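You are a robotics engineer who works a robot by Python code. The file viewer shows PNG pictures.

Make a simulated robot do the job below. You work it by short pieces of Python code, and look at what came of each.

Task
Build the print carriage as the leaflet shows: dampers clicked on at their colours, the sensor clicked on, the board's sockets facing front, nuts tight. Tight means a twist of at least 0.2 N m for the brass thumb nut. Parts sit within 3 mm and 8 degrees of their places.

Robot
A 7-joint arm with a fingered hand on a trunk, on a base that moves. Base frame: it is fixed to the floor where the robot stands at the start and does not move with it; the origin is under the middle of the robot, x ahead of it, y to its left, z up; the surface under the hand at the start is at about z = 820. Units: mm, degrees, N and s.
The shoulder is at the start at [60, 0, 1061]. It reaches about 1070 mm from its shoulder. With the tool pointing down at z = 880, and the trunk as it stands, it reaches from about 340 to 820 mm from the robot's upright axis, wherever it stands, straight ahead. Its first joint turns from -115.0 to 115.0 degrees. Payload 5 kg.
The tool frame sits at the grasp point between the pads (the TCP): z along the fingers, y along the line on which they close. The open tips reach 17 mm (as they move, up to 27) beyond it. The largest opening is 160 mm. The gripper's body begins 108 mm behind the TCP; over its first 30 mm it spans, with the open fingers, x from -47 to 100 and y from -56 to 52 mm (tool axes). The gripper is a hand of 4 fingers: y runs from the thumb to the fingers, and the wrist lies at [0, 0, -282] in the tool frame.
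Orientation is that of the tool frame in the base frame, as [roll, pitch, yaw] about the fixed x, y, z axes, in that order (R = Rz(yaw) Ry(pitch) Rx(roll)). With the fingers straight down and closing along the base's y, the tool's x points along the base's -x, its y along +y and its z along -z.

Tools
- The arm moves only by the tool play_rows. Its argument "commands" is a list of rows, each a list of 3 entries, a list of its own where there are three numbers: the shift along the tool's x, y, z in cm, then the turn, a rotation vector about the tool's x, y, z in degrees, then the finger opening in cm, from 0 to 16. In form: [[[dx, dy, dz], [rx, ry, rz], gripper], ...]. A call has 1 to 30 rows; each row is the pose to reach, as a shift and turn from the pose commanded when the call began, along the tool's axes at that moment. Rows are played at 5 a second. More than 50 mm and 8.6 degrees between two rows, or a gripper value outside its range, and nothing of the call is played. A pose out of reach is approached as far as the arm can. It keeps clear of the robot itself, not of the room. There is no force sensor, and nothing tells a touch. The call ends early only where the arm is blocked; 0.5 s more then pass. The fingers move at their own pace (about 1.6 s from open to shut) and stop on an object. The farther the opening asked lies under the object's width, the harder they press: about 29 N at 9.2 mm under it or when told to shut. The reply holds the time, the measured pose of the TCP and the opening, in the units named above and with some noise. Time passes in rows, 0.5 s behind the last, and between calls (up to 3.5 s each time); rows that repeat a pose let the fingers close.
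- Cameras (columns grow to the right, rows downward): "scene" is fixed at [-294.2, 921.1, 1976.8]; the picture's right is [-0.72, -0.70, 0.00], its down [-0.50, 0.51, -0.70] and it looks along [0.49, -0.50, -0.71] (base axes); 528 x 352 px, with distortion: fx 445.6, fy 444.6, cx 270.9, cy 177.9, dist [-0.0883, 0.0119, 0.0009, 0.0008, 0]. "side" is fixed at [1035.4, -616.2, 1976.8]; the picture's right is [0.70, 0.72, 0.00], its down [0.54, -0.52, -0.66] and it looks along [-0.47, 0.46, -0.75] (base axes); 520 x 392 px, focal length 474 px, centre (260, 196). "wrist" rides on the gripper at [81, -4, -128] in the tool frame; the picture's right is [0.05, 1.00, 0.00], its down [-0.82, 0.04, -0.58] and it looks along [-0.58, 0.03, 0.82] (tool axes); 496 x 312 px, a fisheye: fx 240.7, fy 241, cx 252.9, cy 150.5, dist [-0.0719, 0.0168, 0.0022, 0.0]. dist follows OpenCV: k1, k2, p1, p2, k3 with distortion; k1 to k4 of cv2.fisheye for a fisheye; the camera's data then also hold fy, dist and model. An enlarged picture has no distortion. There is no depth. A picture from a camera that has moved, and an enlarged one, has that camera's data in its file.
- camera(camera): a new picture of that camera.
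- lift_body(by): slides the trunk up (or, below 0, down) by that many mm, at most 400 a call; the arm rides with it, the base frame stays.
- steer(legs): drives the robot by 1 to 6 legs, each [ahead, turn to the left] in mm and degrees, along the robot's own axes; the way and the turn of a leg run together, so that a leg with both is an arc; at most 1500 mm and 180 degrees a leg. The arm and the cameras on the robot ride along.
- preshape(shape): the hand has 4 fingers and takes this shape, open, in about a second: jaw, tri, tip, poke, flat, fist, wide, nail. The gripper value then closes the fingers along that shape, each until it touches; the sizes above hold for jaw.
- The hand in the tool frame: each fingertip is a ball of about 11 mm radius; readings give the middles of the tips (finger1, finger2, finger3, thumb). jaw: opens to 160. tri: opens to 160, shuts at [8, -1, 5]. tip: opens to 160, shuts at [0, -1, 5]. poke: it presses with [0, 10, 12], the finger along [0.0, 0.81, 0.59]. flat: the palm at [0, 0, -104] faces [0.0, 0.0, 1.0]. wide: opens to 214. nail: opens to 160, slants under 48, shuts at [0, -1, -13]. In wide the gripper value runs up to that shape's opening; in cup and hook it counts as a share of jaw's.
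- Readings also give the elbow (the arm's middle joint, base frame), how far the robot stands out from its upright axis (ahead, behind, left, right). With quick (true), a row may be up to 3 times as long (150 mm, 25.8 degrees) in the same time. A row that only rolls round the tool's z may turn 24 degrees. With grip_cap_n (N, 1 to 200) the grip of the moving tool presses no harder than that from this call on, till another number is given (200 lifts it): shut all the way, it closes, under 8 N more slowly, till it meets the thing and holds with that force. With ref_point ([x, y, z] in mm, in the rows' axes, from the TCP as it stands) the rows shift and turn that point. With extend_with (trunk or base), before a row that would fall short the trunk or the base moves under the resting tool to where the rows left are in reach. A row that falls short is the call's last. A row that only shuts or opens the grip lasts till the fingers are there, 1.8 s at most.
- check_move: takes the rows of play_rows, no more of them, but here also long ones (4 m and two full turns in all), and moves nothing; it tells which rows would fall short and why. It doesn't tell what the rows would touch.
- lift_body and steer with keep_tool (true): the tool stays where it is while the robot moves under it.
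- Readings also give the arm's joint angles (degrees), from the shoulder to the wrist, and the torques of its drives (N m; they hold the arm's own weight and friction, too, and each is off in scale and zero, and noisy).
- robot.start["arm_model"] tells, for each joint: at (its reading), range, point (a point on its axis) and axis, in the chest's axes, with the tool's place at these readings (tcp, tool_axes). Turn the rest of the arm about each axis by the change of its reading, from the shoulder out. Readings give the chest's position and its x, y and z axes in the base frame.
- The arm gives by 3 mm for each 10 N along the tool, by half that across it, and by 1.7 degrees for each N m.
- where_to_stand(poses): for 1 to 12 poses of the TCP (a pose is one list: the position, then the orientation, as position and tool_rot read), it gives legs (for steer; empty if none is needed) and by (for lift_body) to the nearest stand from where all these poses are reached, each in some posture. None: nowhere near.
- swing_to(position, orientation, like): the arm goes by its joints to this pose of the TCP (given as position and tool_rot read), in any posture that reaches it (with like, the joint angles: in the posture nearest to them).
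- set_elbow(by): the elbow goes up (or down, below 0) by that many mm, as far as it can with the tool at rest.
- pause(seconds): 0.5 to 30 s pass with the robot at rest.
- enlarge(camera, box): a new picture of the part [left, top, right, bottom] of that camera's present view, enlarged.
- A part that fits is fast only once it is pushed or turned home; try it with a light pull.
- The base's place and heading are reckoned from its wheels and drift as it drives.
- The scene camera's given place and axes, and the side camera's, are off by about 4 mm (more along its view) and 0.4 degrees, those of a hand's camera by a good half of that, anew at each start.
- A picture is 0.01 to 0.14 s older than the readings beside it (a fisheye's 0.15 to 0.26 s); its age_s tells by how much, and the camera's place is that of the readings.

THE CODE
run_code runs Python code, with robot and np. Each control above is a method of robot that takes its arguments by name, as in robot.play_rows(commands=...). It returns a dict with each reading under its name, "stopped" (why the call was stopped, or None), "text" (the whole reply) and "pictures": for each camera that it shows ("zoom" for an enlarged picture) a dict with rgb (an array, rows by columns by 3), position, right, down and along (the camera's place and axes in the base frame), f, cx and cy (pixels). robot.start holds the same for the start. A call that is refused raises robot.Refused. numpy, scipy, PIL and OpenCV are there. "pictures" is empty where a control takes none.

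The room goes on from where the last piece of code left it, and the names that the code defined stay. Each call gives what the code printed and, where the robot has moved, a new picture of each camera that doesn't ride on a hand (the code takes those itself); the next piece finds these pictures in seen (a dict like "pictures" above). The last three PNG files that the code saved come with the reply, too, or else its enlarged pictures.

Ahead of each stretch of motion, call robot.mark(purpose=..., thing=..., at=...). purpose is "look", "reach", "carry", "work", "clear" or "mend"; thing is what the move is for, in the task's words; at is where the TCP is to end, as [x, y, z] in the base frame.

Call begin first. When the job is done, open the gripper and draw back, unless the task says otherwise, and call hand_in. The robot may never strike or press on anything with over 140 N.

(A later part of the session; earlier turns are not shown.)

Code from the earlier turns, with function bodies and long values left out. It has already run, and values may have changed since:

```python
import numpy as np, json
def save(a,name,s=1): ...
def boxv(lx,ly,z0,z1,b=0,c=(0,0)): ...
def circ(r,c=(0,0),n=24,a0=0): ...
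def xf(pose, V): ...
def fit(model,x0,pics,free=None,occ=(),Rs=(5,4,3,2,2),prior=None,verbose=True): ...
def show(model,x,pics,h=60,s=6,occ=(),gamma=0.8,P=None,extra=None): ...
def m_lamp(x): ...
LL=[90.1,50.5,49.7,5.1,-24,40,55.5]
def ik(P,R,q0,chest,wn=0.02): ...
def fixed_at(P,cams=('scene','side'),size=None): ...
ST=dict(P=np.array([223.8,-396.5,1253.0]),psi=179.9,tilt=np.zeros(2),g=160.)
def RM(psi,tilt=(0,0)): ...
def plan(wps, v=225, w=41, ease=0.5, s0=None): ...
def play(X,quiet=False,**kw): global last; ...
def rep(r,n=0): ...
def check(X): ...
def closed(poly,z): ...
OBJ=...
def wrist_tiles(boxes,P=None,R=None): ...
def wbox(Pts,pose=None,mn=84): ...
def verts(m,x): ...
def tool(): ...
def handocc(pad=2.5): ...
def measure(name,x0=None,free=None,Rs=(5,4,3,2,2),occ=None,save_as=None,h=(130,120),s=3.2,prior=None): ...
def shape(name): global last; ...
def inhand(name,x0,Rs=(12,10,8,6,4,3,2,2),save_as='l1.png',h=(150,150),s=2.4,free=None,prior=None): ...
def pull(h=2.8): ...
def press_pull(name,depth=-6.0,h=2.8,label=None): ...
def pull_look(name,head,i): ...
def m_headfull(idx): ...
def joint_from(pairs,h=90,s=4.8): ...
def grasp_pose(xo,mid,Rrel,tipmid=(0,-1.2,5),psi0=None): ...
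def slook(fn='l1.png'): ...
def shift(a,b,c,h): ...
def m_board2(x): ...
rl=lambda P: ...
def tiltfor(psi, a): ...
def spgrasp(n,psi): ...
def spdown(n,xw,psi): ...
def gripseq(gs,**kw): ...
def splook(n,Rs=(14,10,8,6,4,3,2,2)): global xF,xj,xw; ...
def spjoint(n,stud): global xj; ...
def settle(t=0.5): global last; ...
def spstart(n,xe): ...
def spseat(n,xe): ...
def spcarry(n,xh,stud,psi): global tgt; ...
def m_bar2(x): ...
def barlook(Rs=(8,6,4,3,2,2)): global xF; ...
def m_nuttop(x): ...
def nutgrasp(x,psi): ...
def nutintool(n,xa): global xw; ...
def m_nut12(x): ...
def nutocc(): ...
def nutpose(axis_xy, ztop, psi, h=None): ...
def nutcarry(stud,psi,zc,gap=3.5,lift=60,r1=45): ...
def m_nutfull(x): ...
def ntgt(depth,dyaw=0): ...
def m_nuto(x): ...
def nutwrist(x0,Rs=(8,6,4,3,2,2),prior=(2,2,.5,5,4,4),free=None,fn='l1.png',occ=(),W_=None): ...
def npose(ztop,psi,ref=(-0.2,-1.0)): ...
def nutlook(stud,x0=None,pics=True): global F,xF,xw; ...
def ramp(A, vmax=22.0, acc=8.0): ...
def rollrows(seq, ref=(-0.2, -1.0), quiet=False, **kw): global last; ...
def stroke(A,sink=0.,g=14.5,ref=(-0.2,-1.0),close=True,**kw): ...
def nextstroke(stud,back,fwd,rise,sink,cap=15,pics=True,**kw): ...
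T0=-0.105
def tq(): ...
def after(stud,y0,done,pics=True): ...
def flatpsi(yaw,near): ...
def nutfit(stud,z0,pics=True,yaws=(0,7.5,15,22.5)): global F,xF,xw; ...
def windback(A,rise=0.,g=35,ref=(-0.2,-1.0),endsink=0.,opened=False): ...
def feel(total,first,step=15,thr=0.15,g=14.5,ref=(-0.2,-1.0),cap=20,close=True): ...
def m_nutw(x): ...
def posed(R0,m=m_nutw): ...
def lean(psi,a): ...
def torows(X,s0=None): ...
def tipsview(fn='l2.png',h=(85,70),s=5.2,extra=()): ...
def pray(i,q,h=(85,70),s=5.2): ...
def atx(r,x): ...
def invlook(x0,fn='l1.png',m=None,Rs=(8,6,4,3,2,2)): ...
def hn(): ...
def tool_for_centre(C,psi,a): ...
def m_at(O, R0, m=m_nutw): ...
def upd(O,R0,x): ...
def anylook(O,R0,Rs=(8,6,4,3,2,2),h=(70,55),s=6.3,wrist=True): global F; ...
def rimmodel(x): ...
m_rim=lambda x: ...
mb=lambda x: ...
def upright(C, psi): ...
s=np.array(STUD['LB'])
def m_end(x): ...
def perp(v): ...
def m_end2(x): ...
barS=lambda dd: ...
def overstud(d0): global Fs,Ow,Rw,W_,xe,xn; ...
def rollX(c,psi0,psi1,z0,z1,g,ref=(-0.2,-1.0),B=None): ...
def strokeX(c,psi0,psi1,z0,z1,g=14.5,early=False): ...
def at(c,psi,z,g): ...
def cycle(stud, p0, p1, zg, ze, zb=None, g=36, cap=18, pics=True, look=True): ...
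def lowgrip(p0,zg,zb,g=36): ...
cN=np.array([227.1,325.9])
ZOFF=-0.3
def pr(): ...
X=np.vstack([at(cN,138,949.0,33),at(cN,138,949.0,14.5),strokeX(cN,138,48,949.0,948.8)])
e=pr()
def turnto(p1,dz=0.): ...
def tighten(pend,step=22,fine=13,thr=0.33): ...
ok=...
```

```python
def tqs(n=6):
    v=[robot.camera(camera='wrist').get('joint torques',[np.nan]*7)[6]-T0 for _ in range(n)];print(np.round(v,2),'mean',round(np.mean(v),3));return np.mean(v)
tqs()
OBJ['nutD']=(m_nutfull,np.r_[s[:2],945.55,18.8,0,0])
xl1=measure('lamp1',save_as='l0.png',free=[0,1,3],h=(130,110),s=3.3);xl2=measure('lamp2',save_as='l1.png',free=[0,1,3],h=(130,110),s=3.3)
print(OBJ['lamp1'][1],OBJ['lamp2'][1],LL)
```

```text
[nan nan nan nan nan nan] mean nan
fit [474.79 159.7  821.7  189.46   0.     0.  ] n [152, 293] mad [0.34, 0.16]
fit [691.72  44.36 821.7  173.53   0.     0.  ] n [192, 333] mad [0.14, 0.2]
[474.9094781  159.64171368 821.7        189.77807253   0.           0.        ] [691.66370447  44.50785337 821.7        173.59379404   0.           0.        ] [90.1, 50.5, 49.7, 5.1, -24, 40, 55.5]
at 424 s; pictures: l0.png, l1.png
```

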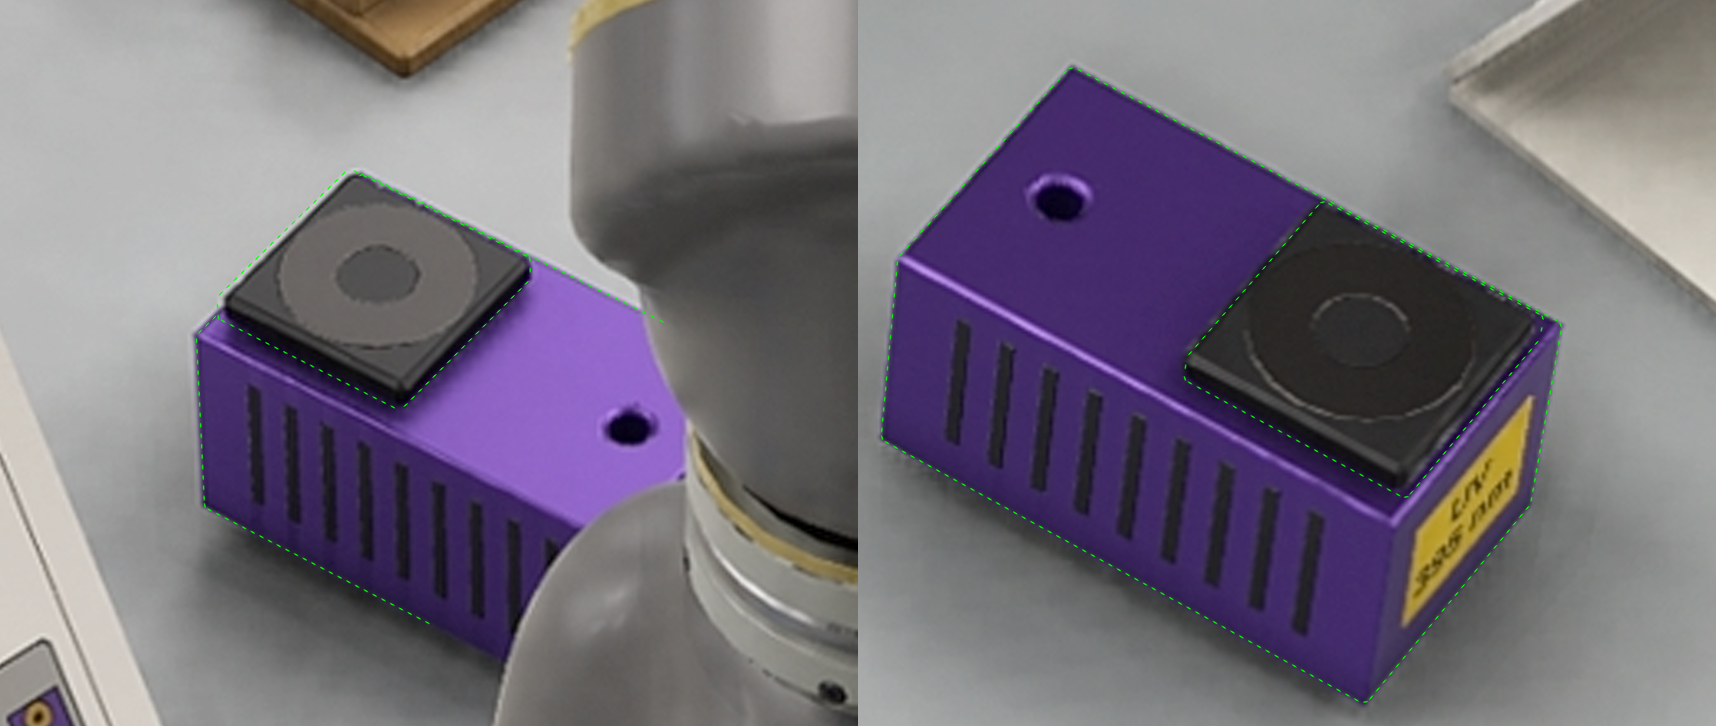

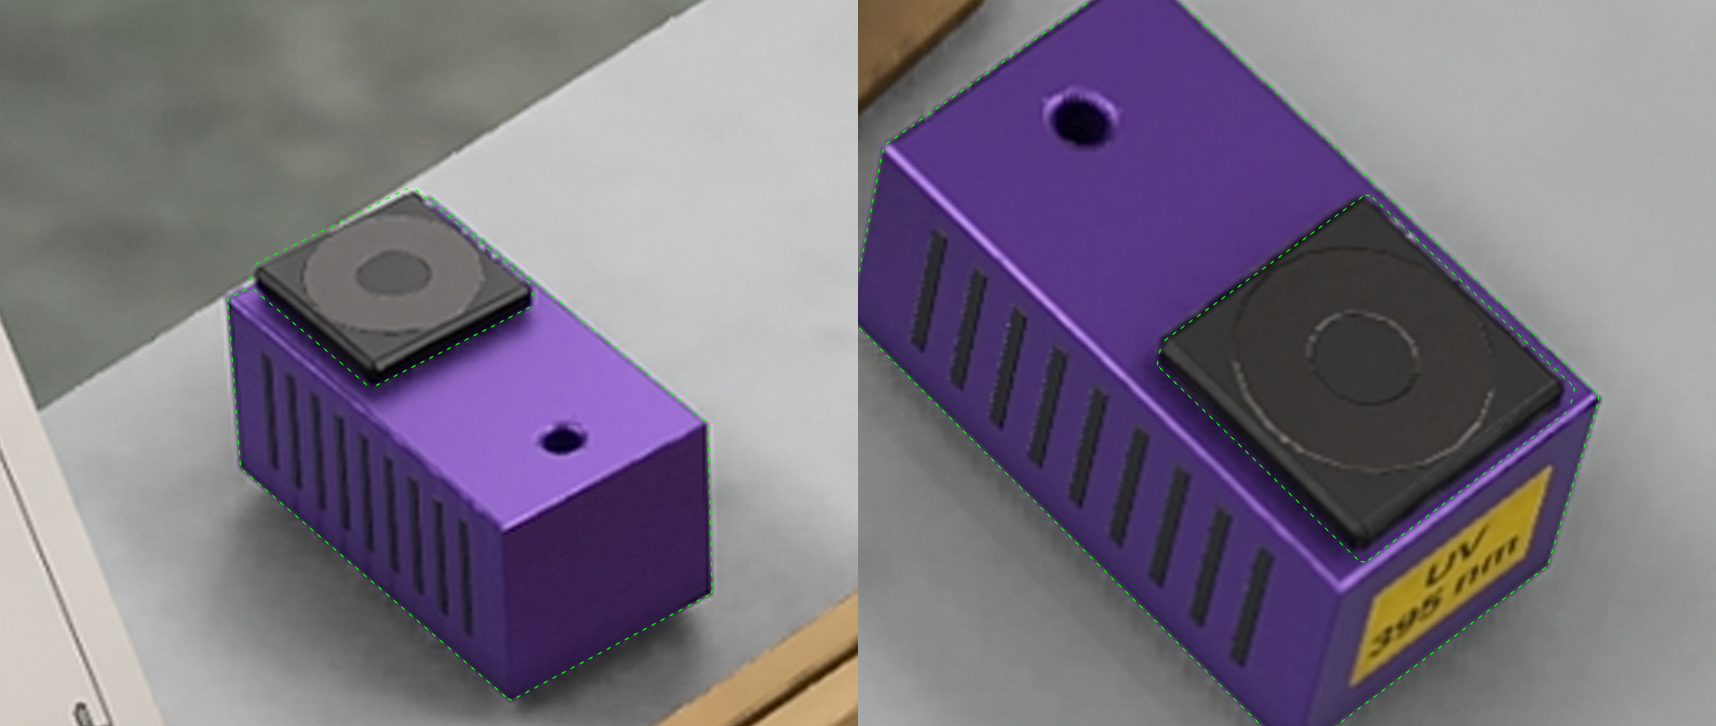

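```python
def lampgrasp(x,psi,zc=36.5):
    R=RM(psi);return dict(P=np.array(x[:3])+[0,0,zc]-R@[0,-1.0,5],psi=psi,tilt=np.zeros(2))
def sim(X,q=None,every=3):
    q=np.array(last['joint angles']) if q is None else q;ch=np.array(last['chest position'])
    for i,x in enumerate(X):
        R=RM(x[3],x[4:6]);q,e=ik(x[:3],R,q,ch)
        if i%every==0 or i==len(X)-1: print(x.round(0),q.round(0),round(e,1))
    return q
g1=lampgrasp(xl1,xl1[3]-90);t1=lampgrasp([234.5,33.4,853.8],-90);g2=lampgrasp(xl2,xl2[3]-270);t2=lampgrasp([234.5,385.45,853.8],90)
up=lambda g,h:dict(g,P=g['P']+[0,0,h])
X=plan([up(g1,100),g1,up(g1,110),up(t1,75),t1,up(t1,80),up(g2,100),g2,up(g2,120),dict(P=[430,130,1000],psi=0),up(t2,80),t2],ease=0.1)
sim(X,every=5);print(g1,t1,g2,t2)
for pts in ([up(g1,100),g1,up(g1,110),up(t1,75),t1],[up(g1,110),up(t1,75),t1,up(t1,80),up(g2,100),g2]):
    check(plan(pts,ease=0.1))
```

```text
[256. 308. 950. 104.   0.   0.  14.] [-31.  18.  15. 122. -20.  48.  23.] 0.0
[442. 182. 961. 100.   0.   0.  14.] [-13.  27.   9. 104. -21.  57.  -1.] 0.0
[476. 160. 948.  99.   0.   0.  14.] [-10.  32.   8.  99. -21.  58.  -4.] 0.0
[429. 136. 973.  63.   0.   0.  14.] [-15.  23.   1. 109. -16.  56.  28.] 0.0
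[377. 108. 972.  22.   0.   0.  14.] [-20.  16.  -7. 119. -11.  52.  65.] 0.0
[325.  81. 971. -19.   0.   0.  14.] [-25.  10. -14. 129.  -9.  48. 105.] 0.0
[272.  54. 971. -60.   0.   0.  14.] [-27.   3. -18. 138. -11.  46. 145.] 0.0
[234.  33. 912. -90.   0.   0.  14.] [-30.   7. -24. 147.  -2.  31. 172.] 0.2
[362.  37. 972. -92.   0.   0.  14.] [-33.  15. -32. 124.  -2.  51. 163.] 0.0
[587.  42. 966. -95.   0.   0.  14.] [-20.  44. -27.  78.   0.  73. 155.] 0.0
[691.  44. 884. -96.   0.   0.  14.] [-12.  68. -25.  44.  -1.  85. 157.] 0.0
[629.  65. 987. -74.   0.   0.  14.] [-17.  49. -22.  64.  -6.  82. 136.] 0.0
[518. 101. 994. -33.   0.   0.  14.] [-19.  32. -13.  91. -10.  68. 108.] 0.0
[412. 154. 998.   8.   0.   0.  14.] [-21.  20.  -4. 110. -14.  59.  82.] 0.0
[324. 270. 986.  49.   0.   0.  14.] [-28.  17.   8. 115. -18.  56.  64.] 0.0
[236. 385. 974.  90.   0.   0.  14.] [-36.  21.  19. 113. -24.  55.  45.] 0.0
[236. 385. 895.  90.   0.   0.  14.] [-39.  29.  16. 115. -24.  44.  52.] 0.0
{'P': array([475.77866081, 159.86854728, 863.2       ]), 'psi': np.float64(99.45874879704311), 'tilt': array([0., 0.])} {'P': array([233.5,  33.4, 895.3]), 'psi': -90, 'tilt': array([0., 0.])} {'P': array([690.72788585,  44.47198637, 863.2       ]), 'psi': np.float64(-96.47019378897417), 'tilt': array([0., 0.])} {'P': array([235.5 , 385.45, 895.3 ]), 'psi': 90, 'tilt': array([0., 0.])}
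37 every row is in reach
47 every row is in reach
at 424 s; pictures: scene, side
```

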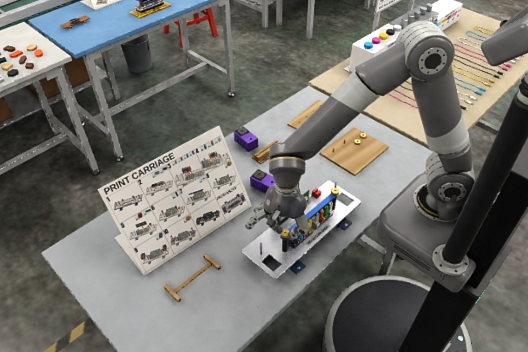

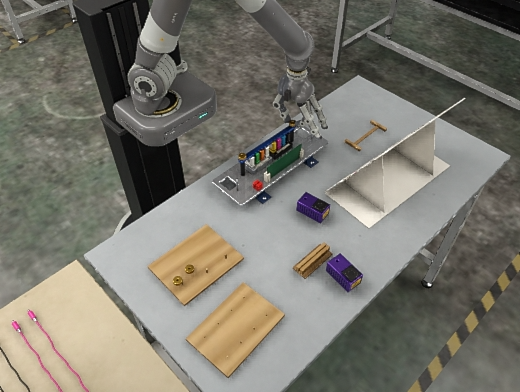

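```python
for psi_ in (-90,90):
  for dx in (0,-3,-6,-10,-15):
    t=dict(t1,P=t1['P']+[dx,0,0],psi=psi_)
    X=plan([up(g1,110),up(t,75),t],ease=0.1)
    print(psi_,dx,robot.check_move(commands=torows(X[np.unique(np.linspace(0,len(X)-1,min(30,len(X))).round().astype(int))]))['text'][:330].replace('\n',' | '))
for j in robot.start['arm_model']['joints'] if 'joints' in robot.start['arm_model'] else [robot.start['arm_model']]: print(j)
```

```text
-90 0 every row is in reach | fingertips at the last pose, as now bent (base frame): [[132.0, 4.0, 894.0], [214.0, 34.0, 891.0], [125.0, 64.0, 897.0], [255.0, 34.0, 893.0]]
-90 -3 every row is in reach | fingertips at the last pose, as now bent (base frame): [[129.0, 4.0, 894.0], [211.0, 34.0, 891.0], [122.0, 64.0, 897.0], [252.0, 34.0, 893.0]]
-90 -6 would fall short: row 30 (row 30: joint 4 at its end (1 is at the shoulder); short by 23.0 mm and 0.0 degrees; the last pose is in reach with the trunk moved by -50.0 mm; with extend_with the robot looks for a place from which the rows are in reach) | fingertips at the last pose, as now bent (base frame): [[126.0, 4.0, 894.0], [20
-90 -10 would fall short: row 29, 30 (row 29: joint 4, 7 at its end (1 is at the shoulder); short by 19.0 mm and 0.0 degrees; the last pose is in reach with the trunk moved by -50.0 mm; with extend_with the robot looks for a place from which the rows are in reach) | fingertips at the last pose, as now bent (base frame): [[122.0, 4.0, 894.
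-90 -15 would fall short: row 29, 30 (row 29: joint 4, 7 at its end (1 is at the shoulder); short by 22.0 mm and 1.0 degrees; the last pose is in reach with the trunk moved by -100.0 mm; with extend_with the robot looks for a place from which the rows are in reach) | fingertips at the last pose, as now bent (base frame): [[117.0, 4.0, 894
90 0 every row is in reach | fingertips at the last pose, as now bent (base frame): [[334.0, 64.0, 894.0], [252.0, 34.0, 891.0], [341.0, 4.0, 897.0], [211.0, 34.0, 893.0]]
90 -3 would fall short: row 15 (row 15: joint 4 at its end (1 is at the shoulder); short by 12.0 mm and 0.0 degrees; the last pose is in reach with the trunk moved by -50.0 mm; with extend_with the robot looks for a place from which the rows are in reach) | fingertips at the last pose, as now bent (base frame): [[331.0, 64.0, 894.0], [2
90 -6 would fall short: row 16 (row 16: joint 4 at its end (1 is at the shoulder); short by 31.0 mm and 0.0 degrees; the last pose is in reach with the trunk moved by -50.0 mm; with extend_with the robot looks for a place from which the rows are in reach) | fingertips at the last pose, as now bent (base frame): [[328.0, 64.0, 894.0], [2
90 -10 would fall short: row 15, 16 (row 15: joint 4 at its end (1 is at the shoulder); short by 11.0 mm and 0.0 degrees; the last pose is in reach with the trunk moved by -50.0 mm; with extend_with the robot looks for a place from which the rows are in reach) | fingertips at the last pose, as now bent (base frame): [[324.0, 64.0, 894.0]
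90 -15 would fall short: row 15, 16 (row 15: joint 4 at its end (1 is at the shoulder); short by 33.0 mm and 0.0 degrees; the last pose is in reach with the trunk moved by -100.0 mm; with extend_with the robot looks for a place from which the rows are in reach) | fingertips at the last pose, as now bent (base frame): [[319.0, 64.0, 894.0
{'at': [83.25, 9.31, 33.54, 86.0, -37.89, 104.25, -172.46], 'range': [[-112.0, 112.0], [-18.0, 155.0], [-147.0, 147.0], [2.0, 147.0], [-164.0, 164.0], [-164.0, 164.0], [-172.0, 172.0]], 'point': [[60.0, 0.1, -99.9], [60.0, 0.1, 0.1], [62.2, -18.6, 114.6], [92.8, -91.8, 376.5], [173.0, -191.8, 407.6], [345.4, -395.3, 390.1], [345.4, -395.3, 320.1]], 'axis': [[0.0, -0.0001, -1.0], [0.9931, 0.1176, 0.0], [0.019, -0.1606, 0.9868], [0.7636, 0.6395, 0.0894], [0.6451, -0.7612, -0.0655], [0.8584, 0.1135, -0.5003], [-0.0001, -0.0002, -1.0]], 'slides': [False, False, False, False, False, False, False], 'tcp': [345.4, -395.4, 108.3], 'tool_axes': [[-1.0, 0.0001, 0.0001], [0.0001, 1.0, -0.0002], [-0.0001, -0.0002, -1.0]]}
at 424 s; pictures: scene, side
```

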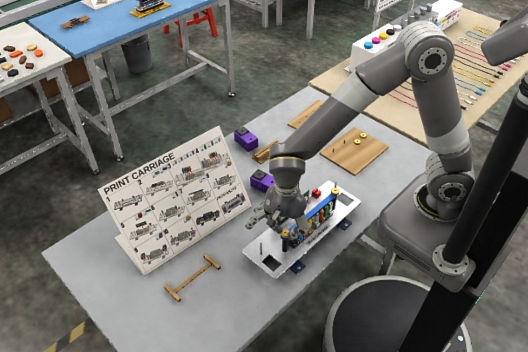

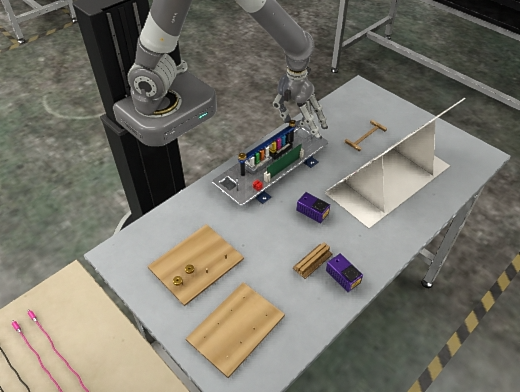

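```python
def ck(X): return robot.check_move(commands=torows(X[np.unique(np.linspace(0,len(X)-1,min(30,len(X))).round().astype(int))]))['text'].split('\n')[0][:200]
for H in (60,80):
  for psi_,dx in ((-90,0),(-90,-10),(-90,-16),(-100,0),(-110,0),(-120,0)):
    t=dict(t1,P=t1['P']+[dx,0,H],psi=psi_)
    print(H,psi_,dx,ck(plan([up(g1,110+H),up(t,85),t],ease=0.1)))
  for psi_ in (-96,-106,-116):
    t=dict(g2,P=g2['P']+[0,0,H],psi=psi_)
    print(H,'lamp2',psi_,ck(plan([up(g1,110+H),up(t1,85+H),up(t,100),t],ease=0.1)))
print(OBJ['sensor'][1], [ (V.min(0).round(1),V.max(0).round(1)) for V in OBJ['sensor'][0](OBJ['sensor'][1])[0]])
```

```text
60 -90 0 every row is in reach
60 -90 -10 every row is in reach
60 -90 -16 every row is in reach
60 -100 0 every row is in reach
60 -110 0 every row is in reach
60 -120 0 every row is in reach
60 lamp2 -96 every row is in reach
60 lamp2 -106 every row is in reach
60 lamp2 -116 every row is in reach
80 -90 0 every row is in reach
80 -90 -10 every row is in reach
80 -90 -16 every row is in reach
80 -100 0 every row is in reach
80 -110 0 every row is in reach
80 -120 0 every row is in reach
80 lamp2 -96 every row is in reach
80 lamp2 -106 every row is in reach
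80 lamp2 -116 every row is in reach
[301.5  87.4 858.7   0.    0.    0. ] [(array([289.5,  76.5, 858.7]), array([313.5,  98.3, 869. ])), (array([289.6,  76.5, 868. ]), array([299.5,  98.3, 881.3])), (array([303.5,  76.5, 868. ]), array([313.4,  98.3, 881.3]))]
at 424 s; pictures: scene, side
```

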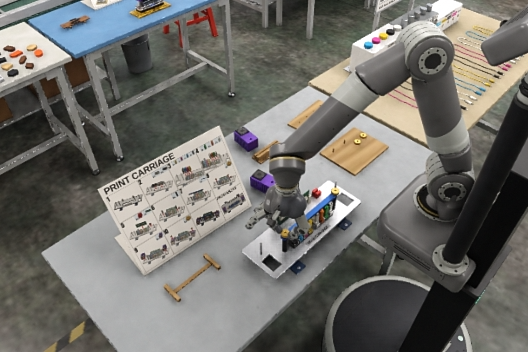

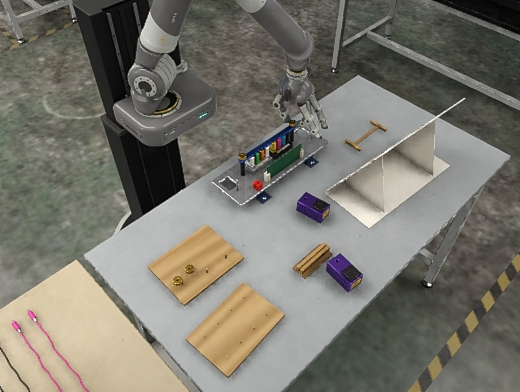

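```python
turnto(99.5)
robot.mark(purpose='clear',thing='brass thumb nut',at=rl(ST['P']))
shape('jaw')
nutfit('LB',945.5,pics=True)
```

```text
psi 100 tq 0.43 tau5,6 [0.55, -0.02] [0.0, 19.4, 5.2] [0.4, -21.0, 3.4] d [-0.8  0.7  1. ]
rows 0 t 425.0 cmd [228.1 326.3 948.7] psi 99.5 g 160.0 | read-cmd [0.9 1.5 1.3] rot [-0.15  0.28  0.4 ] grip 158.9
  tips [[30.5, 90.7, 5.8], [-0.1, 80.7, 9.0], [-29.7, 91.0, 6.0], [-0.3, -86.2, 7.0]] 
  q [-34.7, 17.6, 15.4, 122.4, -19.2, 47.8, 32.1] tau [-0.28, -19.12, 0.23, -8.65, -0.02, -0.1, -0.07] cz 1145.7
fit [226.33 326.19 946.33  15.98  -0.7   -0.41] n [155] mad [0.11]
nut top in tool [ 0.21 -1.71  2.37] lean in tool (deg, to +x,+y) [ 0.76 -0.29]
fit [225.36 325.38 945.79  15.76   0.03   0.1 ] n [61, 50] mad [0.25, 0.34]
yaw mod 30 16.0 fixed - stud [-0.09 -0.02  3.19] top z 945.79
at 425 s; pictures: scene, side, l1.png, l0.png
```

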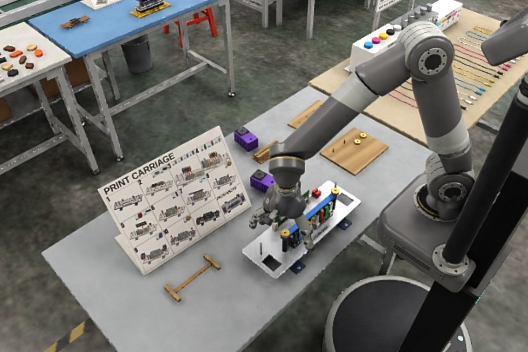

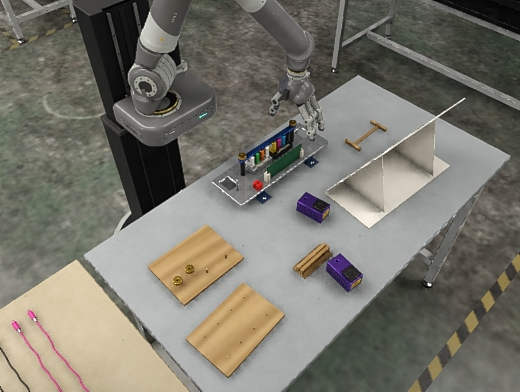

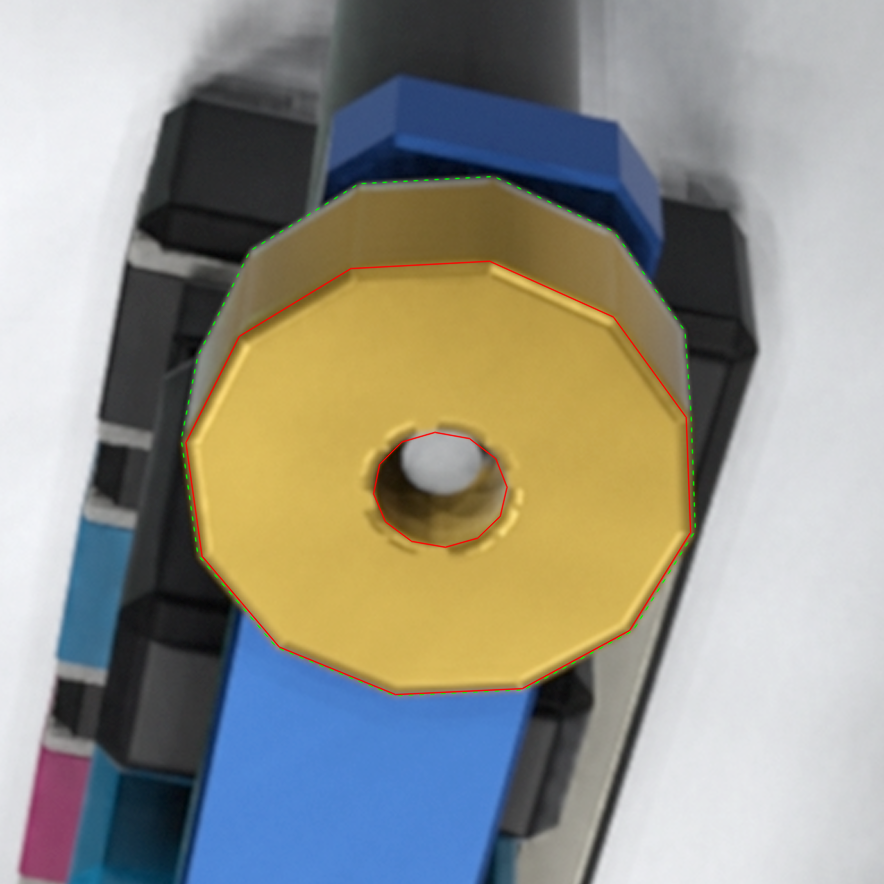

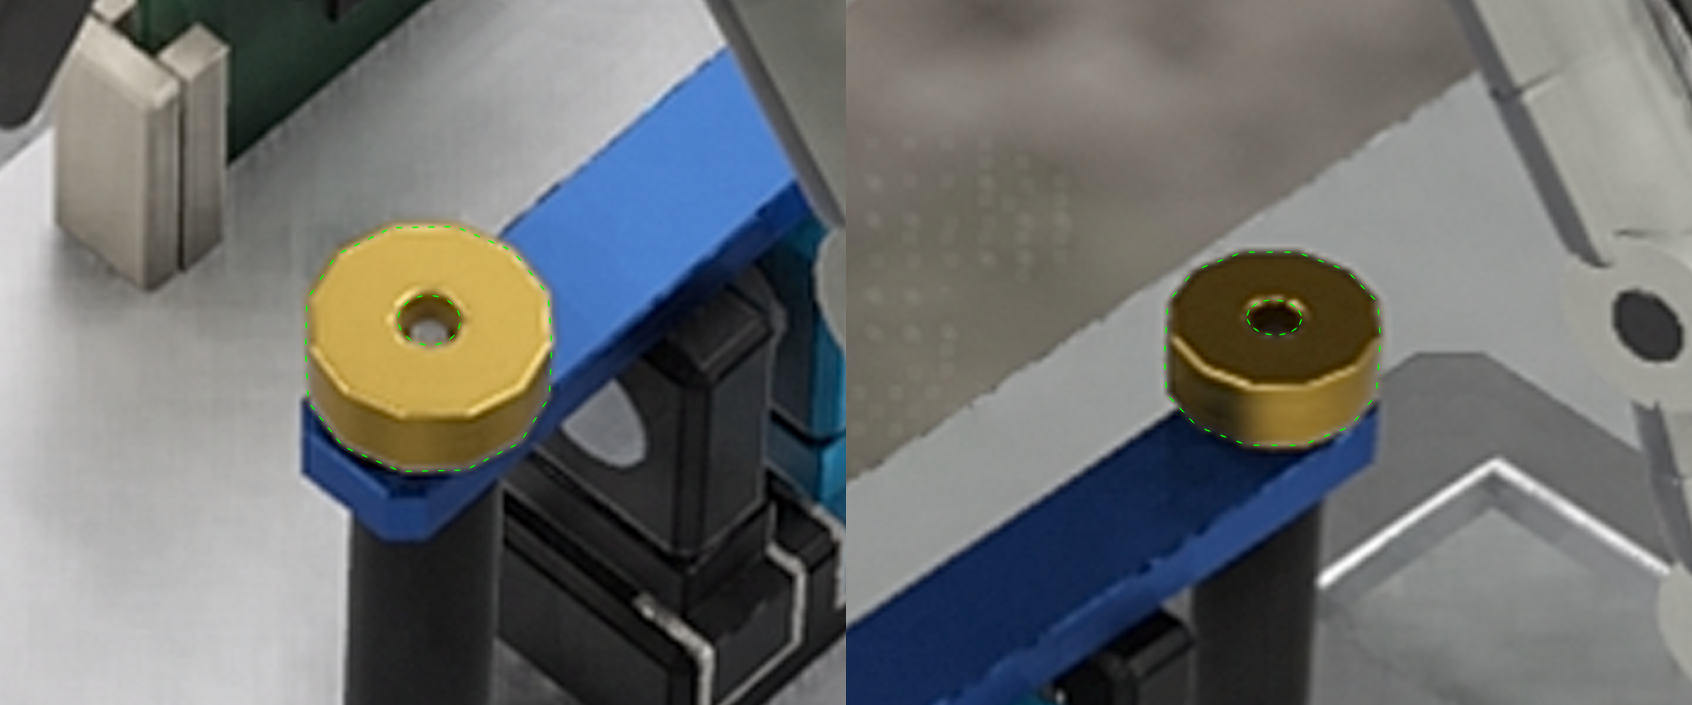

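```python
OBJ['lamp1']=(OBJ['lamp1'][0],xl1);OBJ['lamp2']=(OBJ['lamp2'][0],xl2)
gh=up(g1,98)
X=plan([dict(P=ST['P']+[4,-4,42],r=25,v=160),dict(P=[385,195,992],g=125,r=70),dict(gh,g=112)],v=230);print(X.round(0))
if check(X):
    robot.mark(purpose='reach',thing='UV lamp',at=rl(g1['P']))
    play(X)
    last=robot.lift_body(by=-60);ST['P'][2]-=60;rep(last)
    x,W_=inhand('lamp1',xl1,Rs=(14,10,8,6,4,3,2,2),prior=(3,3,2,3,.5,.5));print((x-xl1).round(2))
```

```text
[[229. 326. 954. 100.   0.   0. 160.]
 [230. 324. 970. 100.   0.   0. 160.]
 [247. 310. 990. 100.   0.   0. 157.]
 [279. 283. 991. 100.   0.   0. 149.]
 [311. 256. 991. 100.   0.   0. 142.]
 [344. 229. 991.  99.   0.   0. 134.]
 [378. 205. 988.  99.   0.   0. 127.]
 [415. 185. 981.  99.   0.   0. 121.]
 [448. 171. 971.  99.   0.   0. 116.]
 [469. 163. 964.  99.   0.   0. 113.]
 [476. 160. 961.  99.   0.   0. 112.]]
11 every row is in reach
rows 11 t 427.7 cmd [475.8 159.9 961.2] psi 99.5 g 112.0 | read-cmd [-0.6 -0.6  0.5] rot [-0.    0.   -0.06] grip 113.0
  tips [[30.4, 65.5, 6.0], [-0.2, 64.7, 6.8], [-29.9, 67.3, 5.6], [-0.2, -69.0, 4.8]] 
  q [-11.6, 30.4, 6.5, 98.7, -20.2, 59.8, -5.7] tau [-0.36, -26.0, 0.07, -9.82, 0.07, -0.17, -0.08] cz 1145.7
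rows 0 t 429.0 cmd [475.8 159.9 901.2] psi 99.5 g 112.0 | read-cmd [-0.1  0.2  1.6] rot [-0.    0.   -0.06] grip 111.2
  tips [[29.7, 67.3, 5.6], [0.2, 65.1, 6.6], [-30.1, 65.8, 5.6], [-0.5, -69.1, 3.4]] 
  q [-10.5, 30.4, 8.0, 98.7, -21.3, 59.8, -4.8] tau [0.26, -25.36, 0.32, -9.64, 0.02, -0.17, -0.07] cz 1086.8
fit [475.88 158.76 819.83 190.61  -1.75  -1.77] n [352] mad [0.28]
[ 1.09 -0.94 -1.87  1.15 -1.75 -1.77]
at 429 s; pictures: scene, side, l1.png
```

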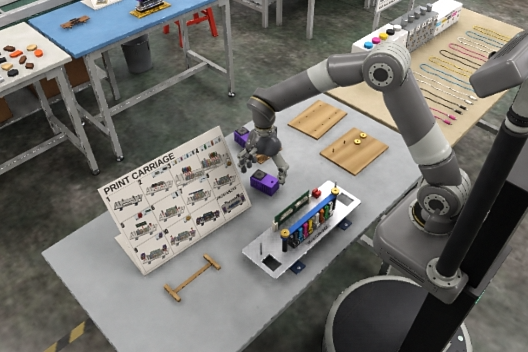

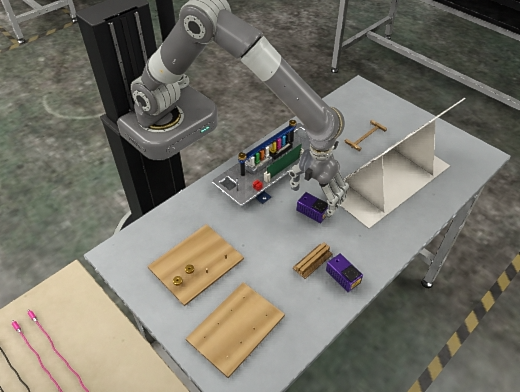

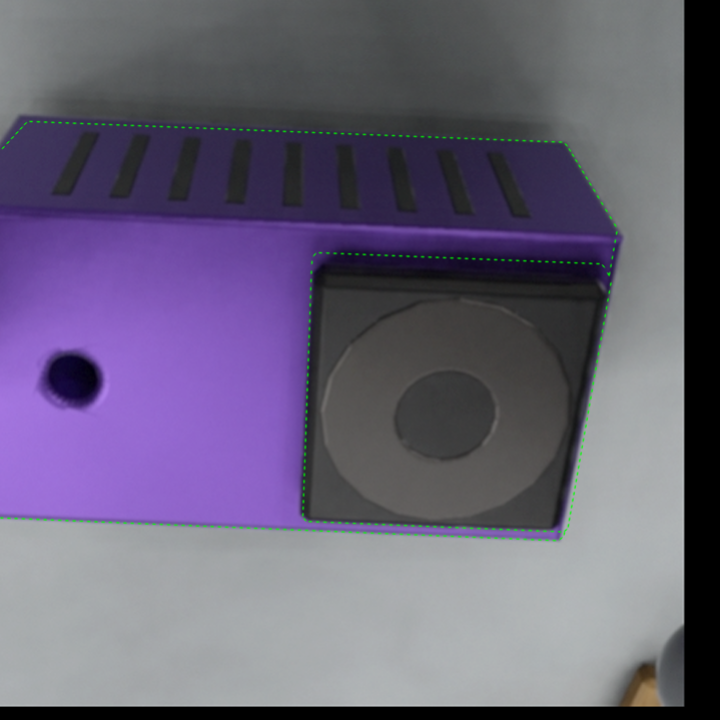

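```python
LL2=np.array([90.1,50.5,49.7,5.1,-23.5,38.5,55.5,31.,3.6])
def m_lamp2(x):
    l,w,h,z0,fx,fw,fz,hx,hr=x[6:15] if len(x)>6 else LL2
    return [xf(x[:6],boxv(l,w,z0,h,0.8)),xf(x[:6],boxv(fw,fw,h+2.5,fz,0.6,c=(fx,0)))],[xf(x[:6],closed(circ(hr,(hx,0),14),h+0.02))]
res=[]
for nm,xl in (('lamp2',xl2),('lamp1',xl1)):
    F=fixed_at(verts(m_lamp,xl));oc=handocc(3)
    x=fit(m_lamp2,np.r_[xl,LL2],F,occ=oc,free=[0,1,3,6,7,8,9,10,11,12,13,14],Rs=(4,3,2,2));res.append(x)
    save(show(m_lamp2,x,F,(130,110),3.3,occ=oc),'l0.png' if nm=='lamp2' else 'l1.png')
```

```text
fit [691.69  44.36 821.7  173.46   0.     0.    90.35  50.76  49.24   5.43 -23.13  40.58  54.03  30.8    4.22] n [92, 349] mad [0.31, 0.13]
fit [474.86 159.68 821.7  189.4    0.     0.    90.32  50.86  49.51   5.26 -22.75  36.44  58.18  31.08   3.96] n [228, 247] mad [0.14, 0.08]
at 429 s; pictures: l0.png, l1.png
```

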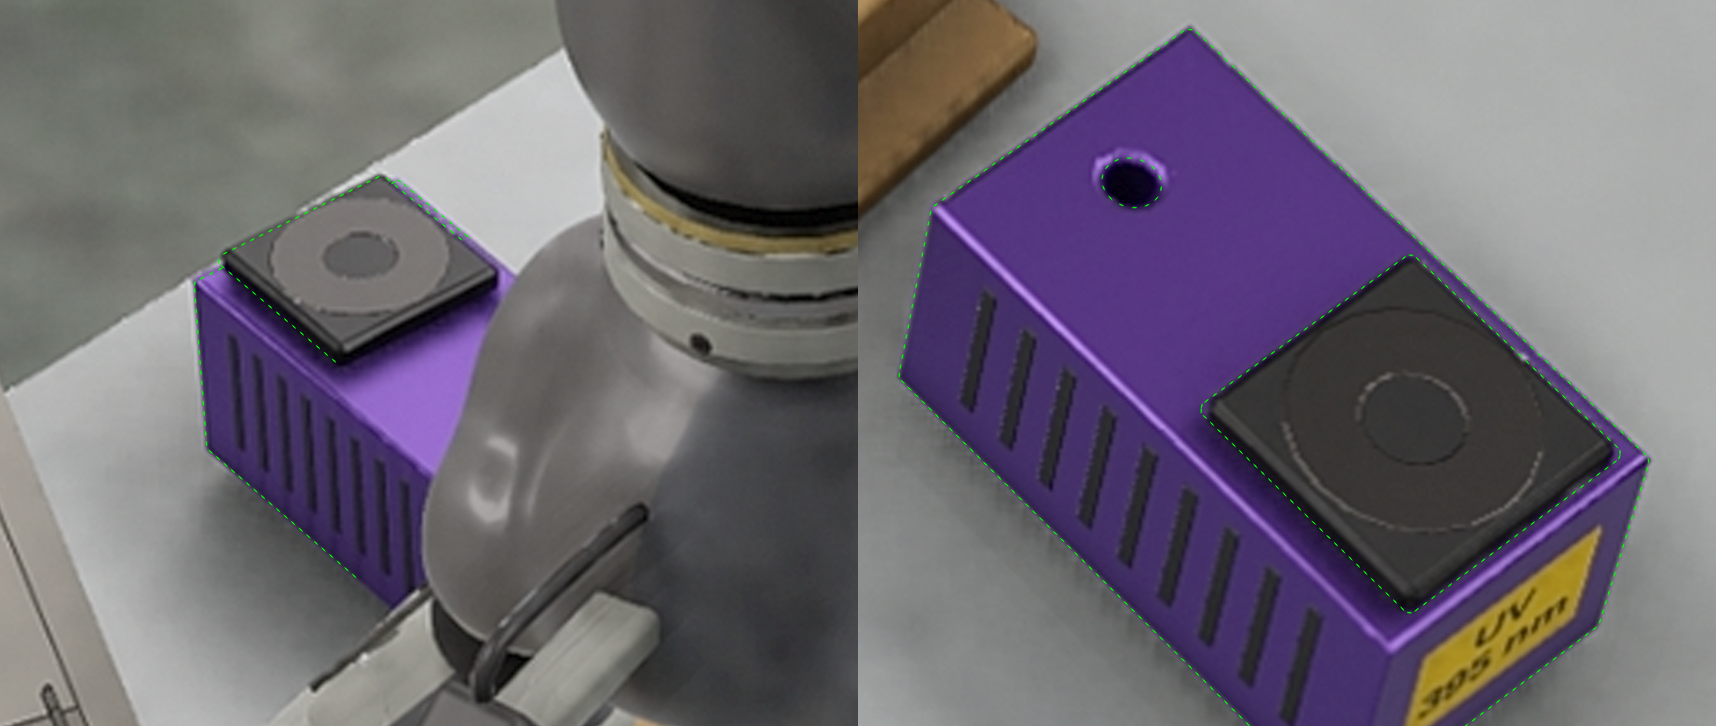

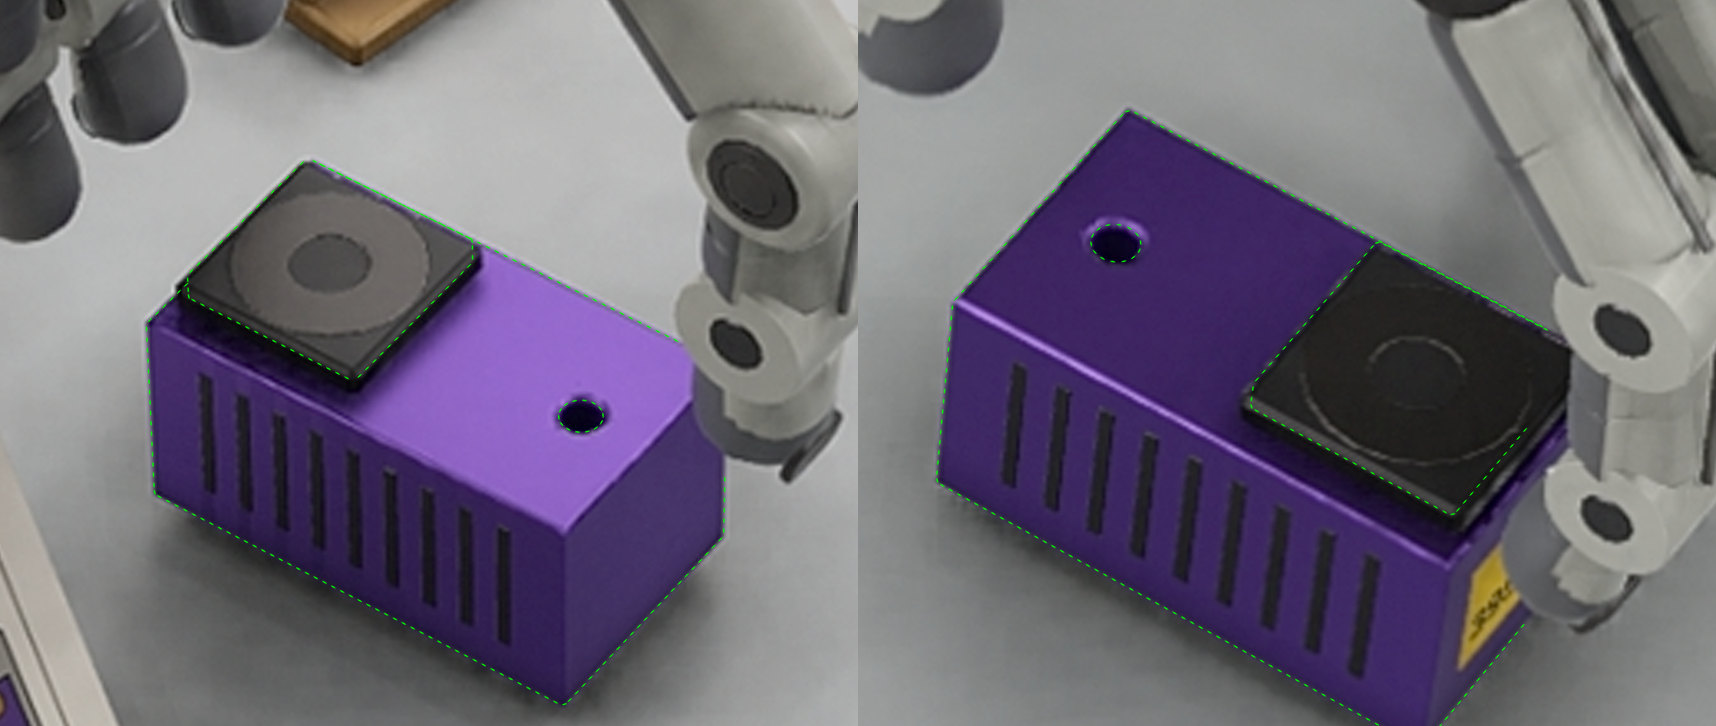

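```python
def m_lamp3(x):
    return [xf(x[:6],boxv(90.3,50.7,5.2,49.5,0.8))],[xf(x[:6],closed(circ(3.9,(31,0),14),48.9))]
fan=lambda x:[xf(x[:6],boxv(42,42,49.5,56.5,0.6,c=(-23,0)))]
xl1=np.r_[res[1][:6]];xl2=np.r_[res[0][:6]]
def lampwrist(x0,Rs=(8,6,4,3,2,2),prior=(3,3,2,3,2,2),free=None,fn='l1.png',extra=()):
    W_=wrist_tiles([wbox(verts(m_lamp3,x0))]);oc=handocc(2.5)+fan(x0)+list(extra)
    x=fit(m_lamp3,x0,W_,occ=oc,Rs=Rs,prior=prior,free=free)
    if fn: save(show(m_lamp3,x,W_,(230,170),2,occ=oc),fn)
    P,R=tool();print('lamp origin in tool',(R.T@(x[:3]-P)).round(2));return x
x=lampwrist(xl1,free=[0,1,2,3]);print((x-xl1).round(2))
```

```text
fit [475.09 159.45 819.82 189.54   0.     0.  ] n [193] mad [0.2]
lamp origin in tool [-0.3  -0.75 81.38]
[ 0.23 -0.22 -1.88  0.14  0.    0.  ]
at 429 s; pictures: l1.png
```

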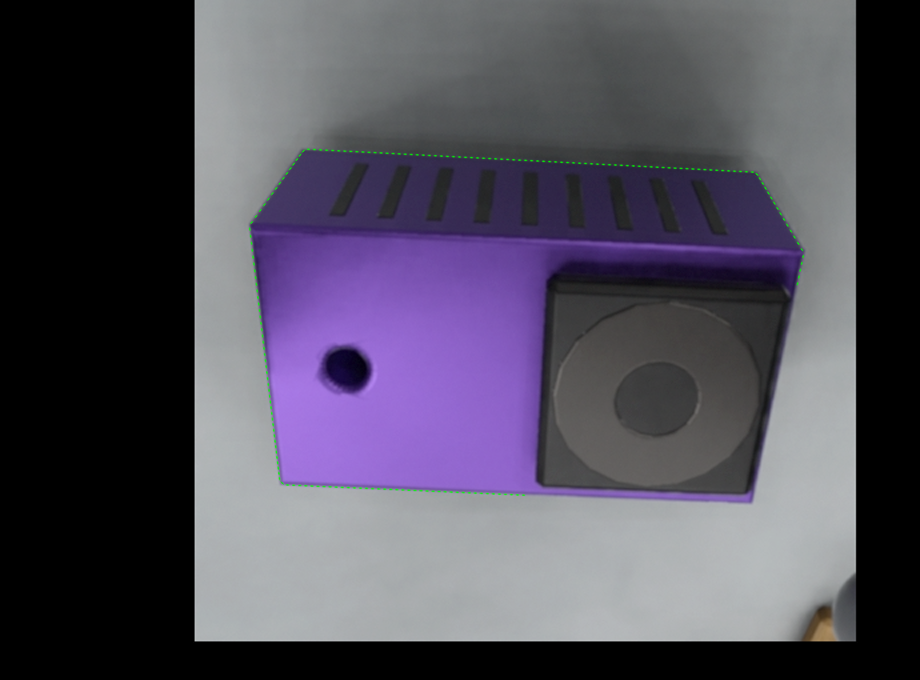

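```python
def m_lamp3(x):
    return [xf(x[:6],boxv(90.3,50.7,5.2,49.5,0.8))],[xf(x[:6],closed(circ(4.1,(31,0),14),49.55))]
g=lampgrasp(x,x[3]-90)
X=plan([dict(g,g=104)],v=90);X=np.vstack([X,np.r_[X[-1,:6],80]]);print(X.round(1))
play(X)
xa=lampwrist(x,prior=(3,3,2,3,3,3));print((xa-x).round(2))
F=fixed_at(verts(m_lamp3,xl1));oc=handocc(3)+fan(xl1);xb=fit(m_lamp3,xl1,F,occ=oc,prior=(3,3,2,3,3,3));save(show(m_lamp3,xb,F,(150,130),2.9,occ=oc),'l0.png')
```

```text
[[475.8 159.8 898.   99.5   0.    0.  111.4]
 [475.9 159.8 888.4  99.5   0.    0.  109.4]
 [476.  159.7 874.1  99.5   0.    0.  106.6]
 [476.1 159.6 864.5  99.5   0.    0.  104.6]
 [476.1 159.6 861.3  99.5   0.    0.  104. ]
 [476.1 159.6 861.3  99.5   0.    0.   80. ]]
rows 6 t 431.6 cmd [476.1 159.6 861.3] psi 99.5 g 80.0 | read-cmd [-0.2  1.3  0.9] rot [ 0.03 -0.2  -0.14] grip 83.1
  tips [[28.9, 50.0, 5.8], [-0.3, 51.6, 5.8], [-30.1, 50.4, 6.1], [0.4, -55.3, 3.4]] 
  q [-10.8, 33.9, 7.7, 100.0, -20.3, 54.1, -2.5] tau [0.49, -26.35, 0.37, -9.09, 0.0, 0.13, -0.09] cz 1086.7
fit [474.88 158.17 821.07 189.45  -0.84   0.28] n [186] mad [0.15]
lamp origin in tool [-1.24 -1.42 40.25]
[-0.21 -1.29  1.25 -0.09 -0.84  0.28]
fit [474.23 159.67 821.67 189.25   0.32   0.17] n [102, 126] mad [0.15, 0.07]
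at 432 s; pictures: scene, side, l1.png, l0.png
```

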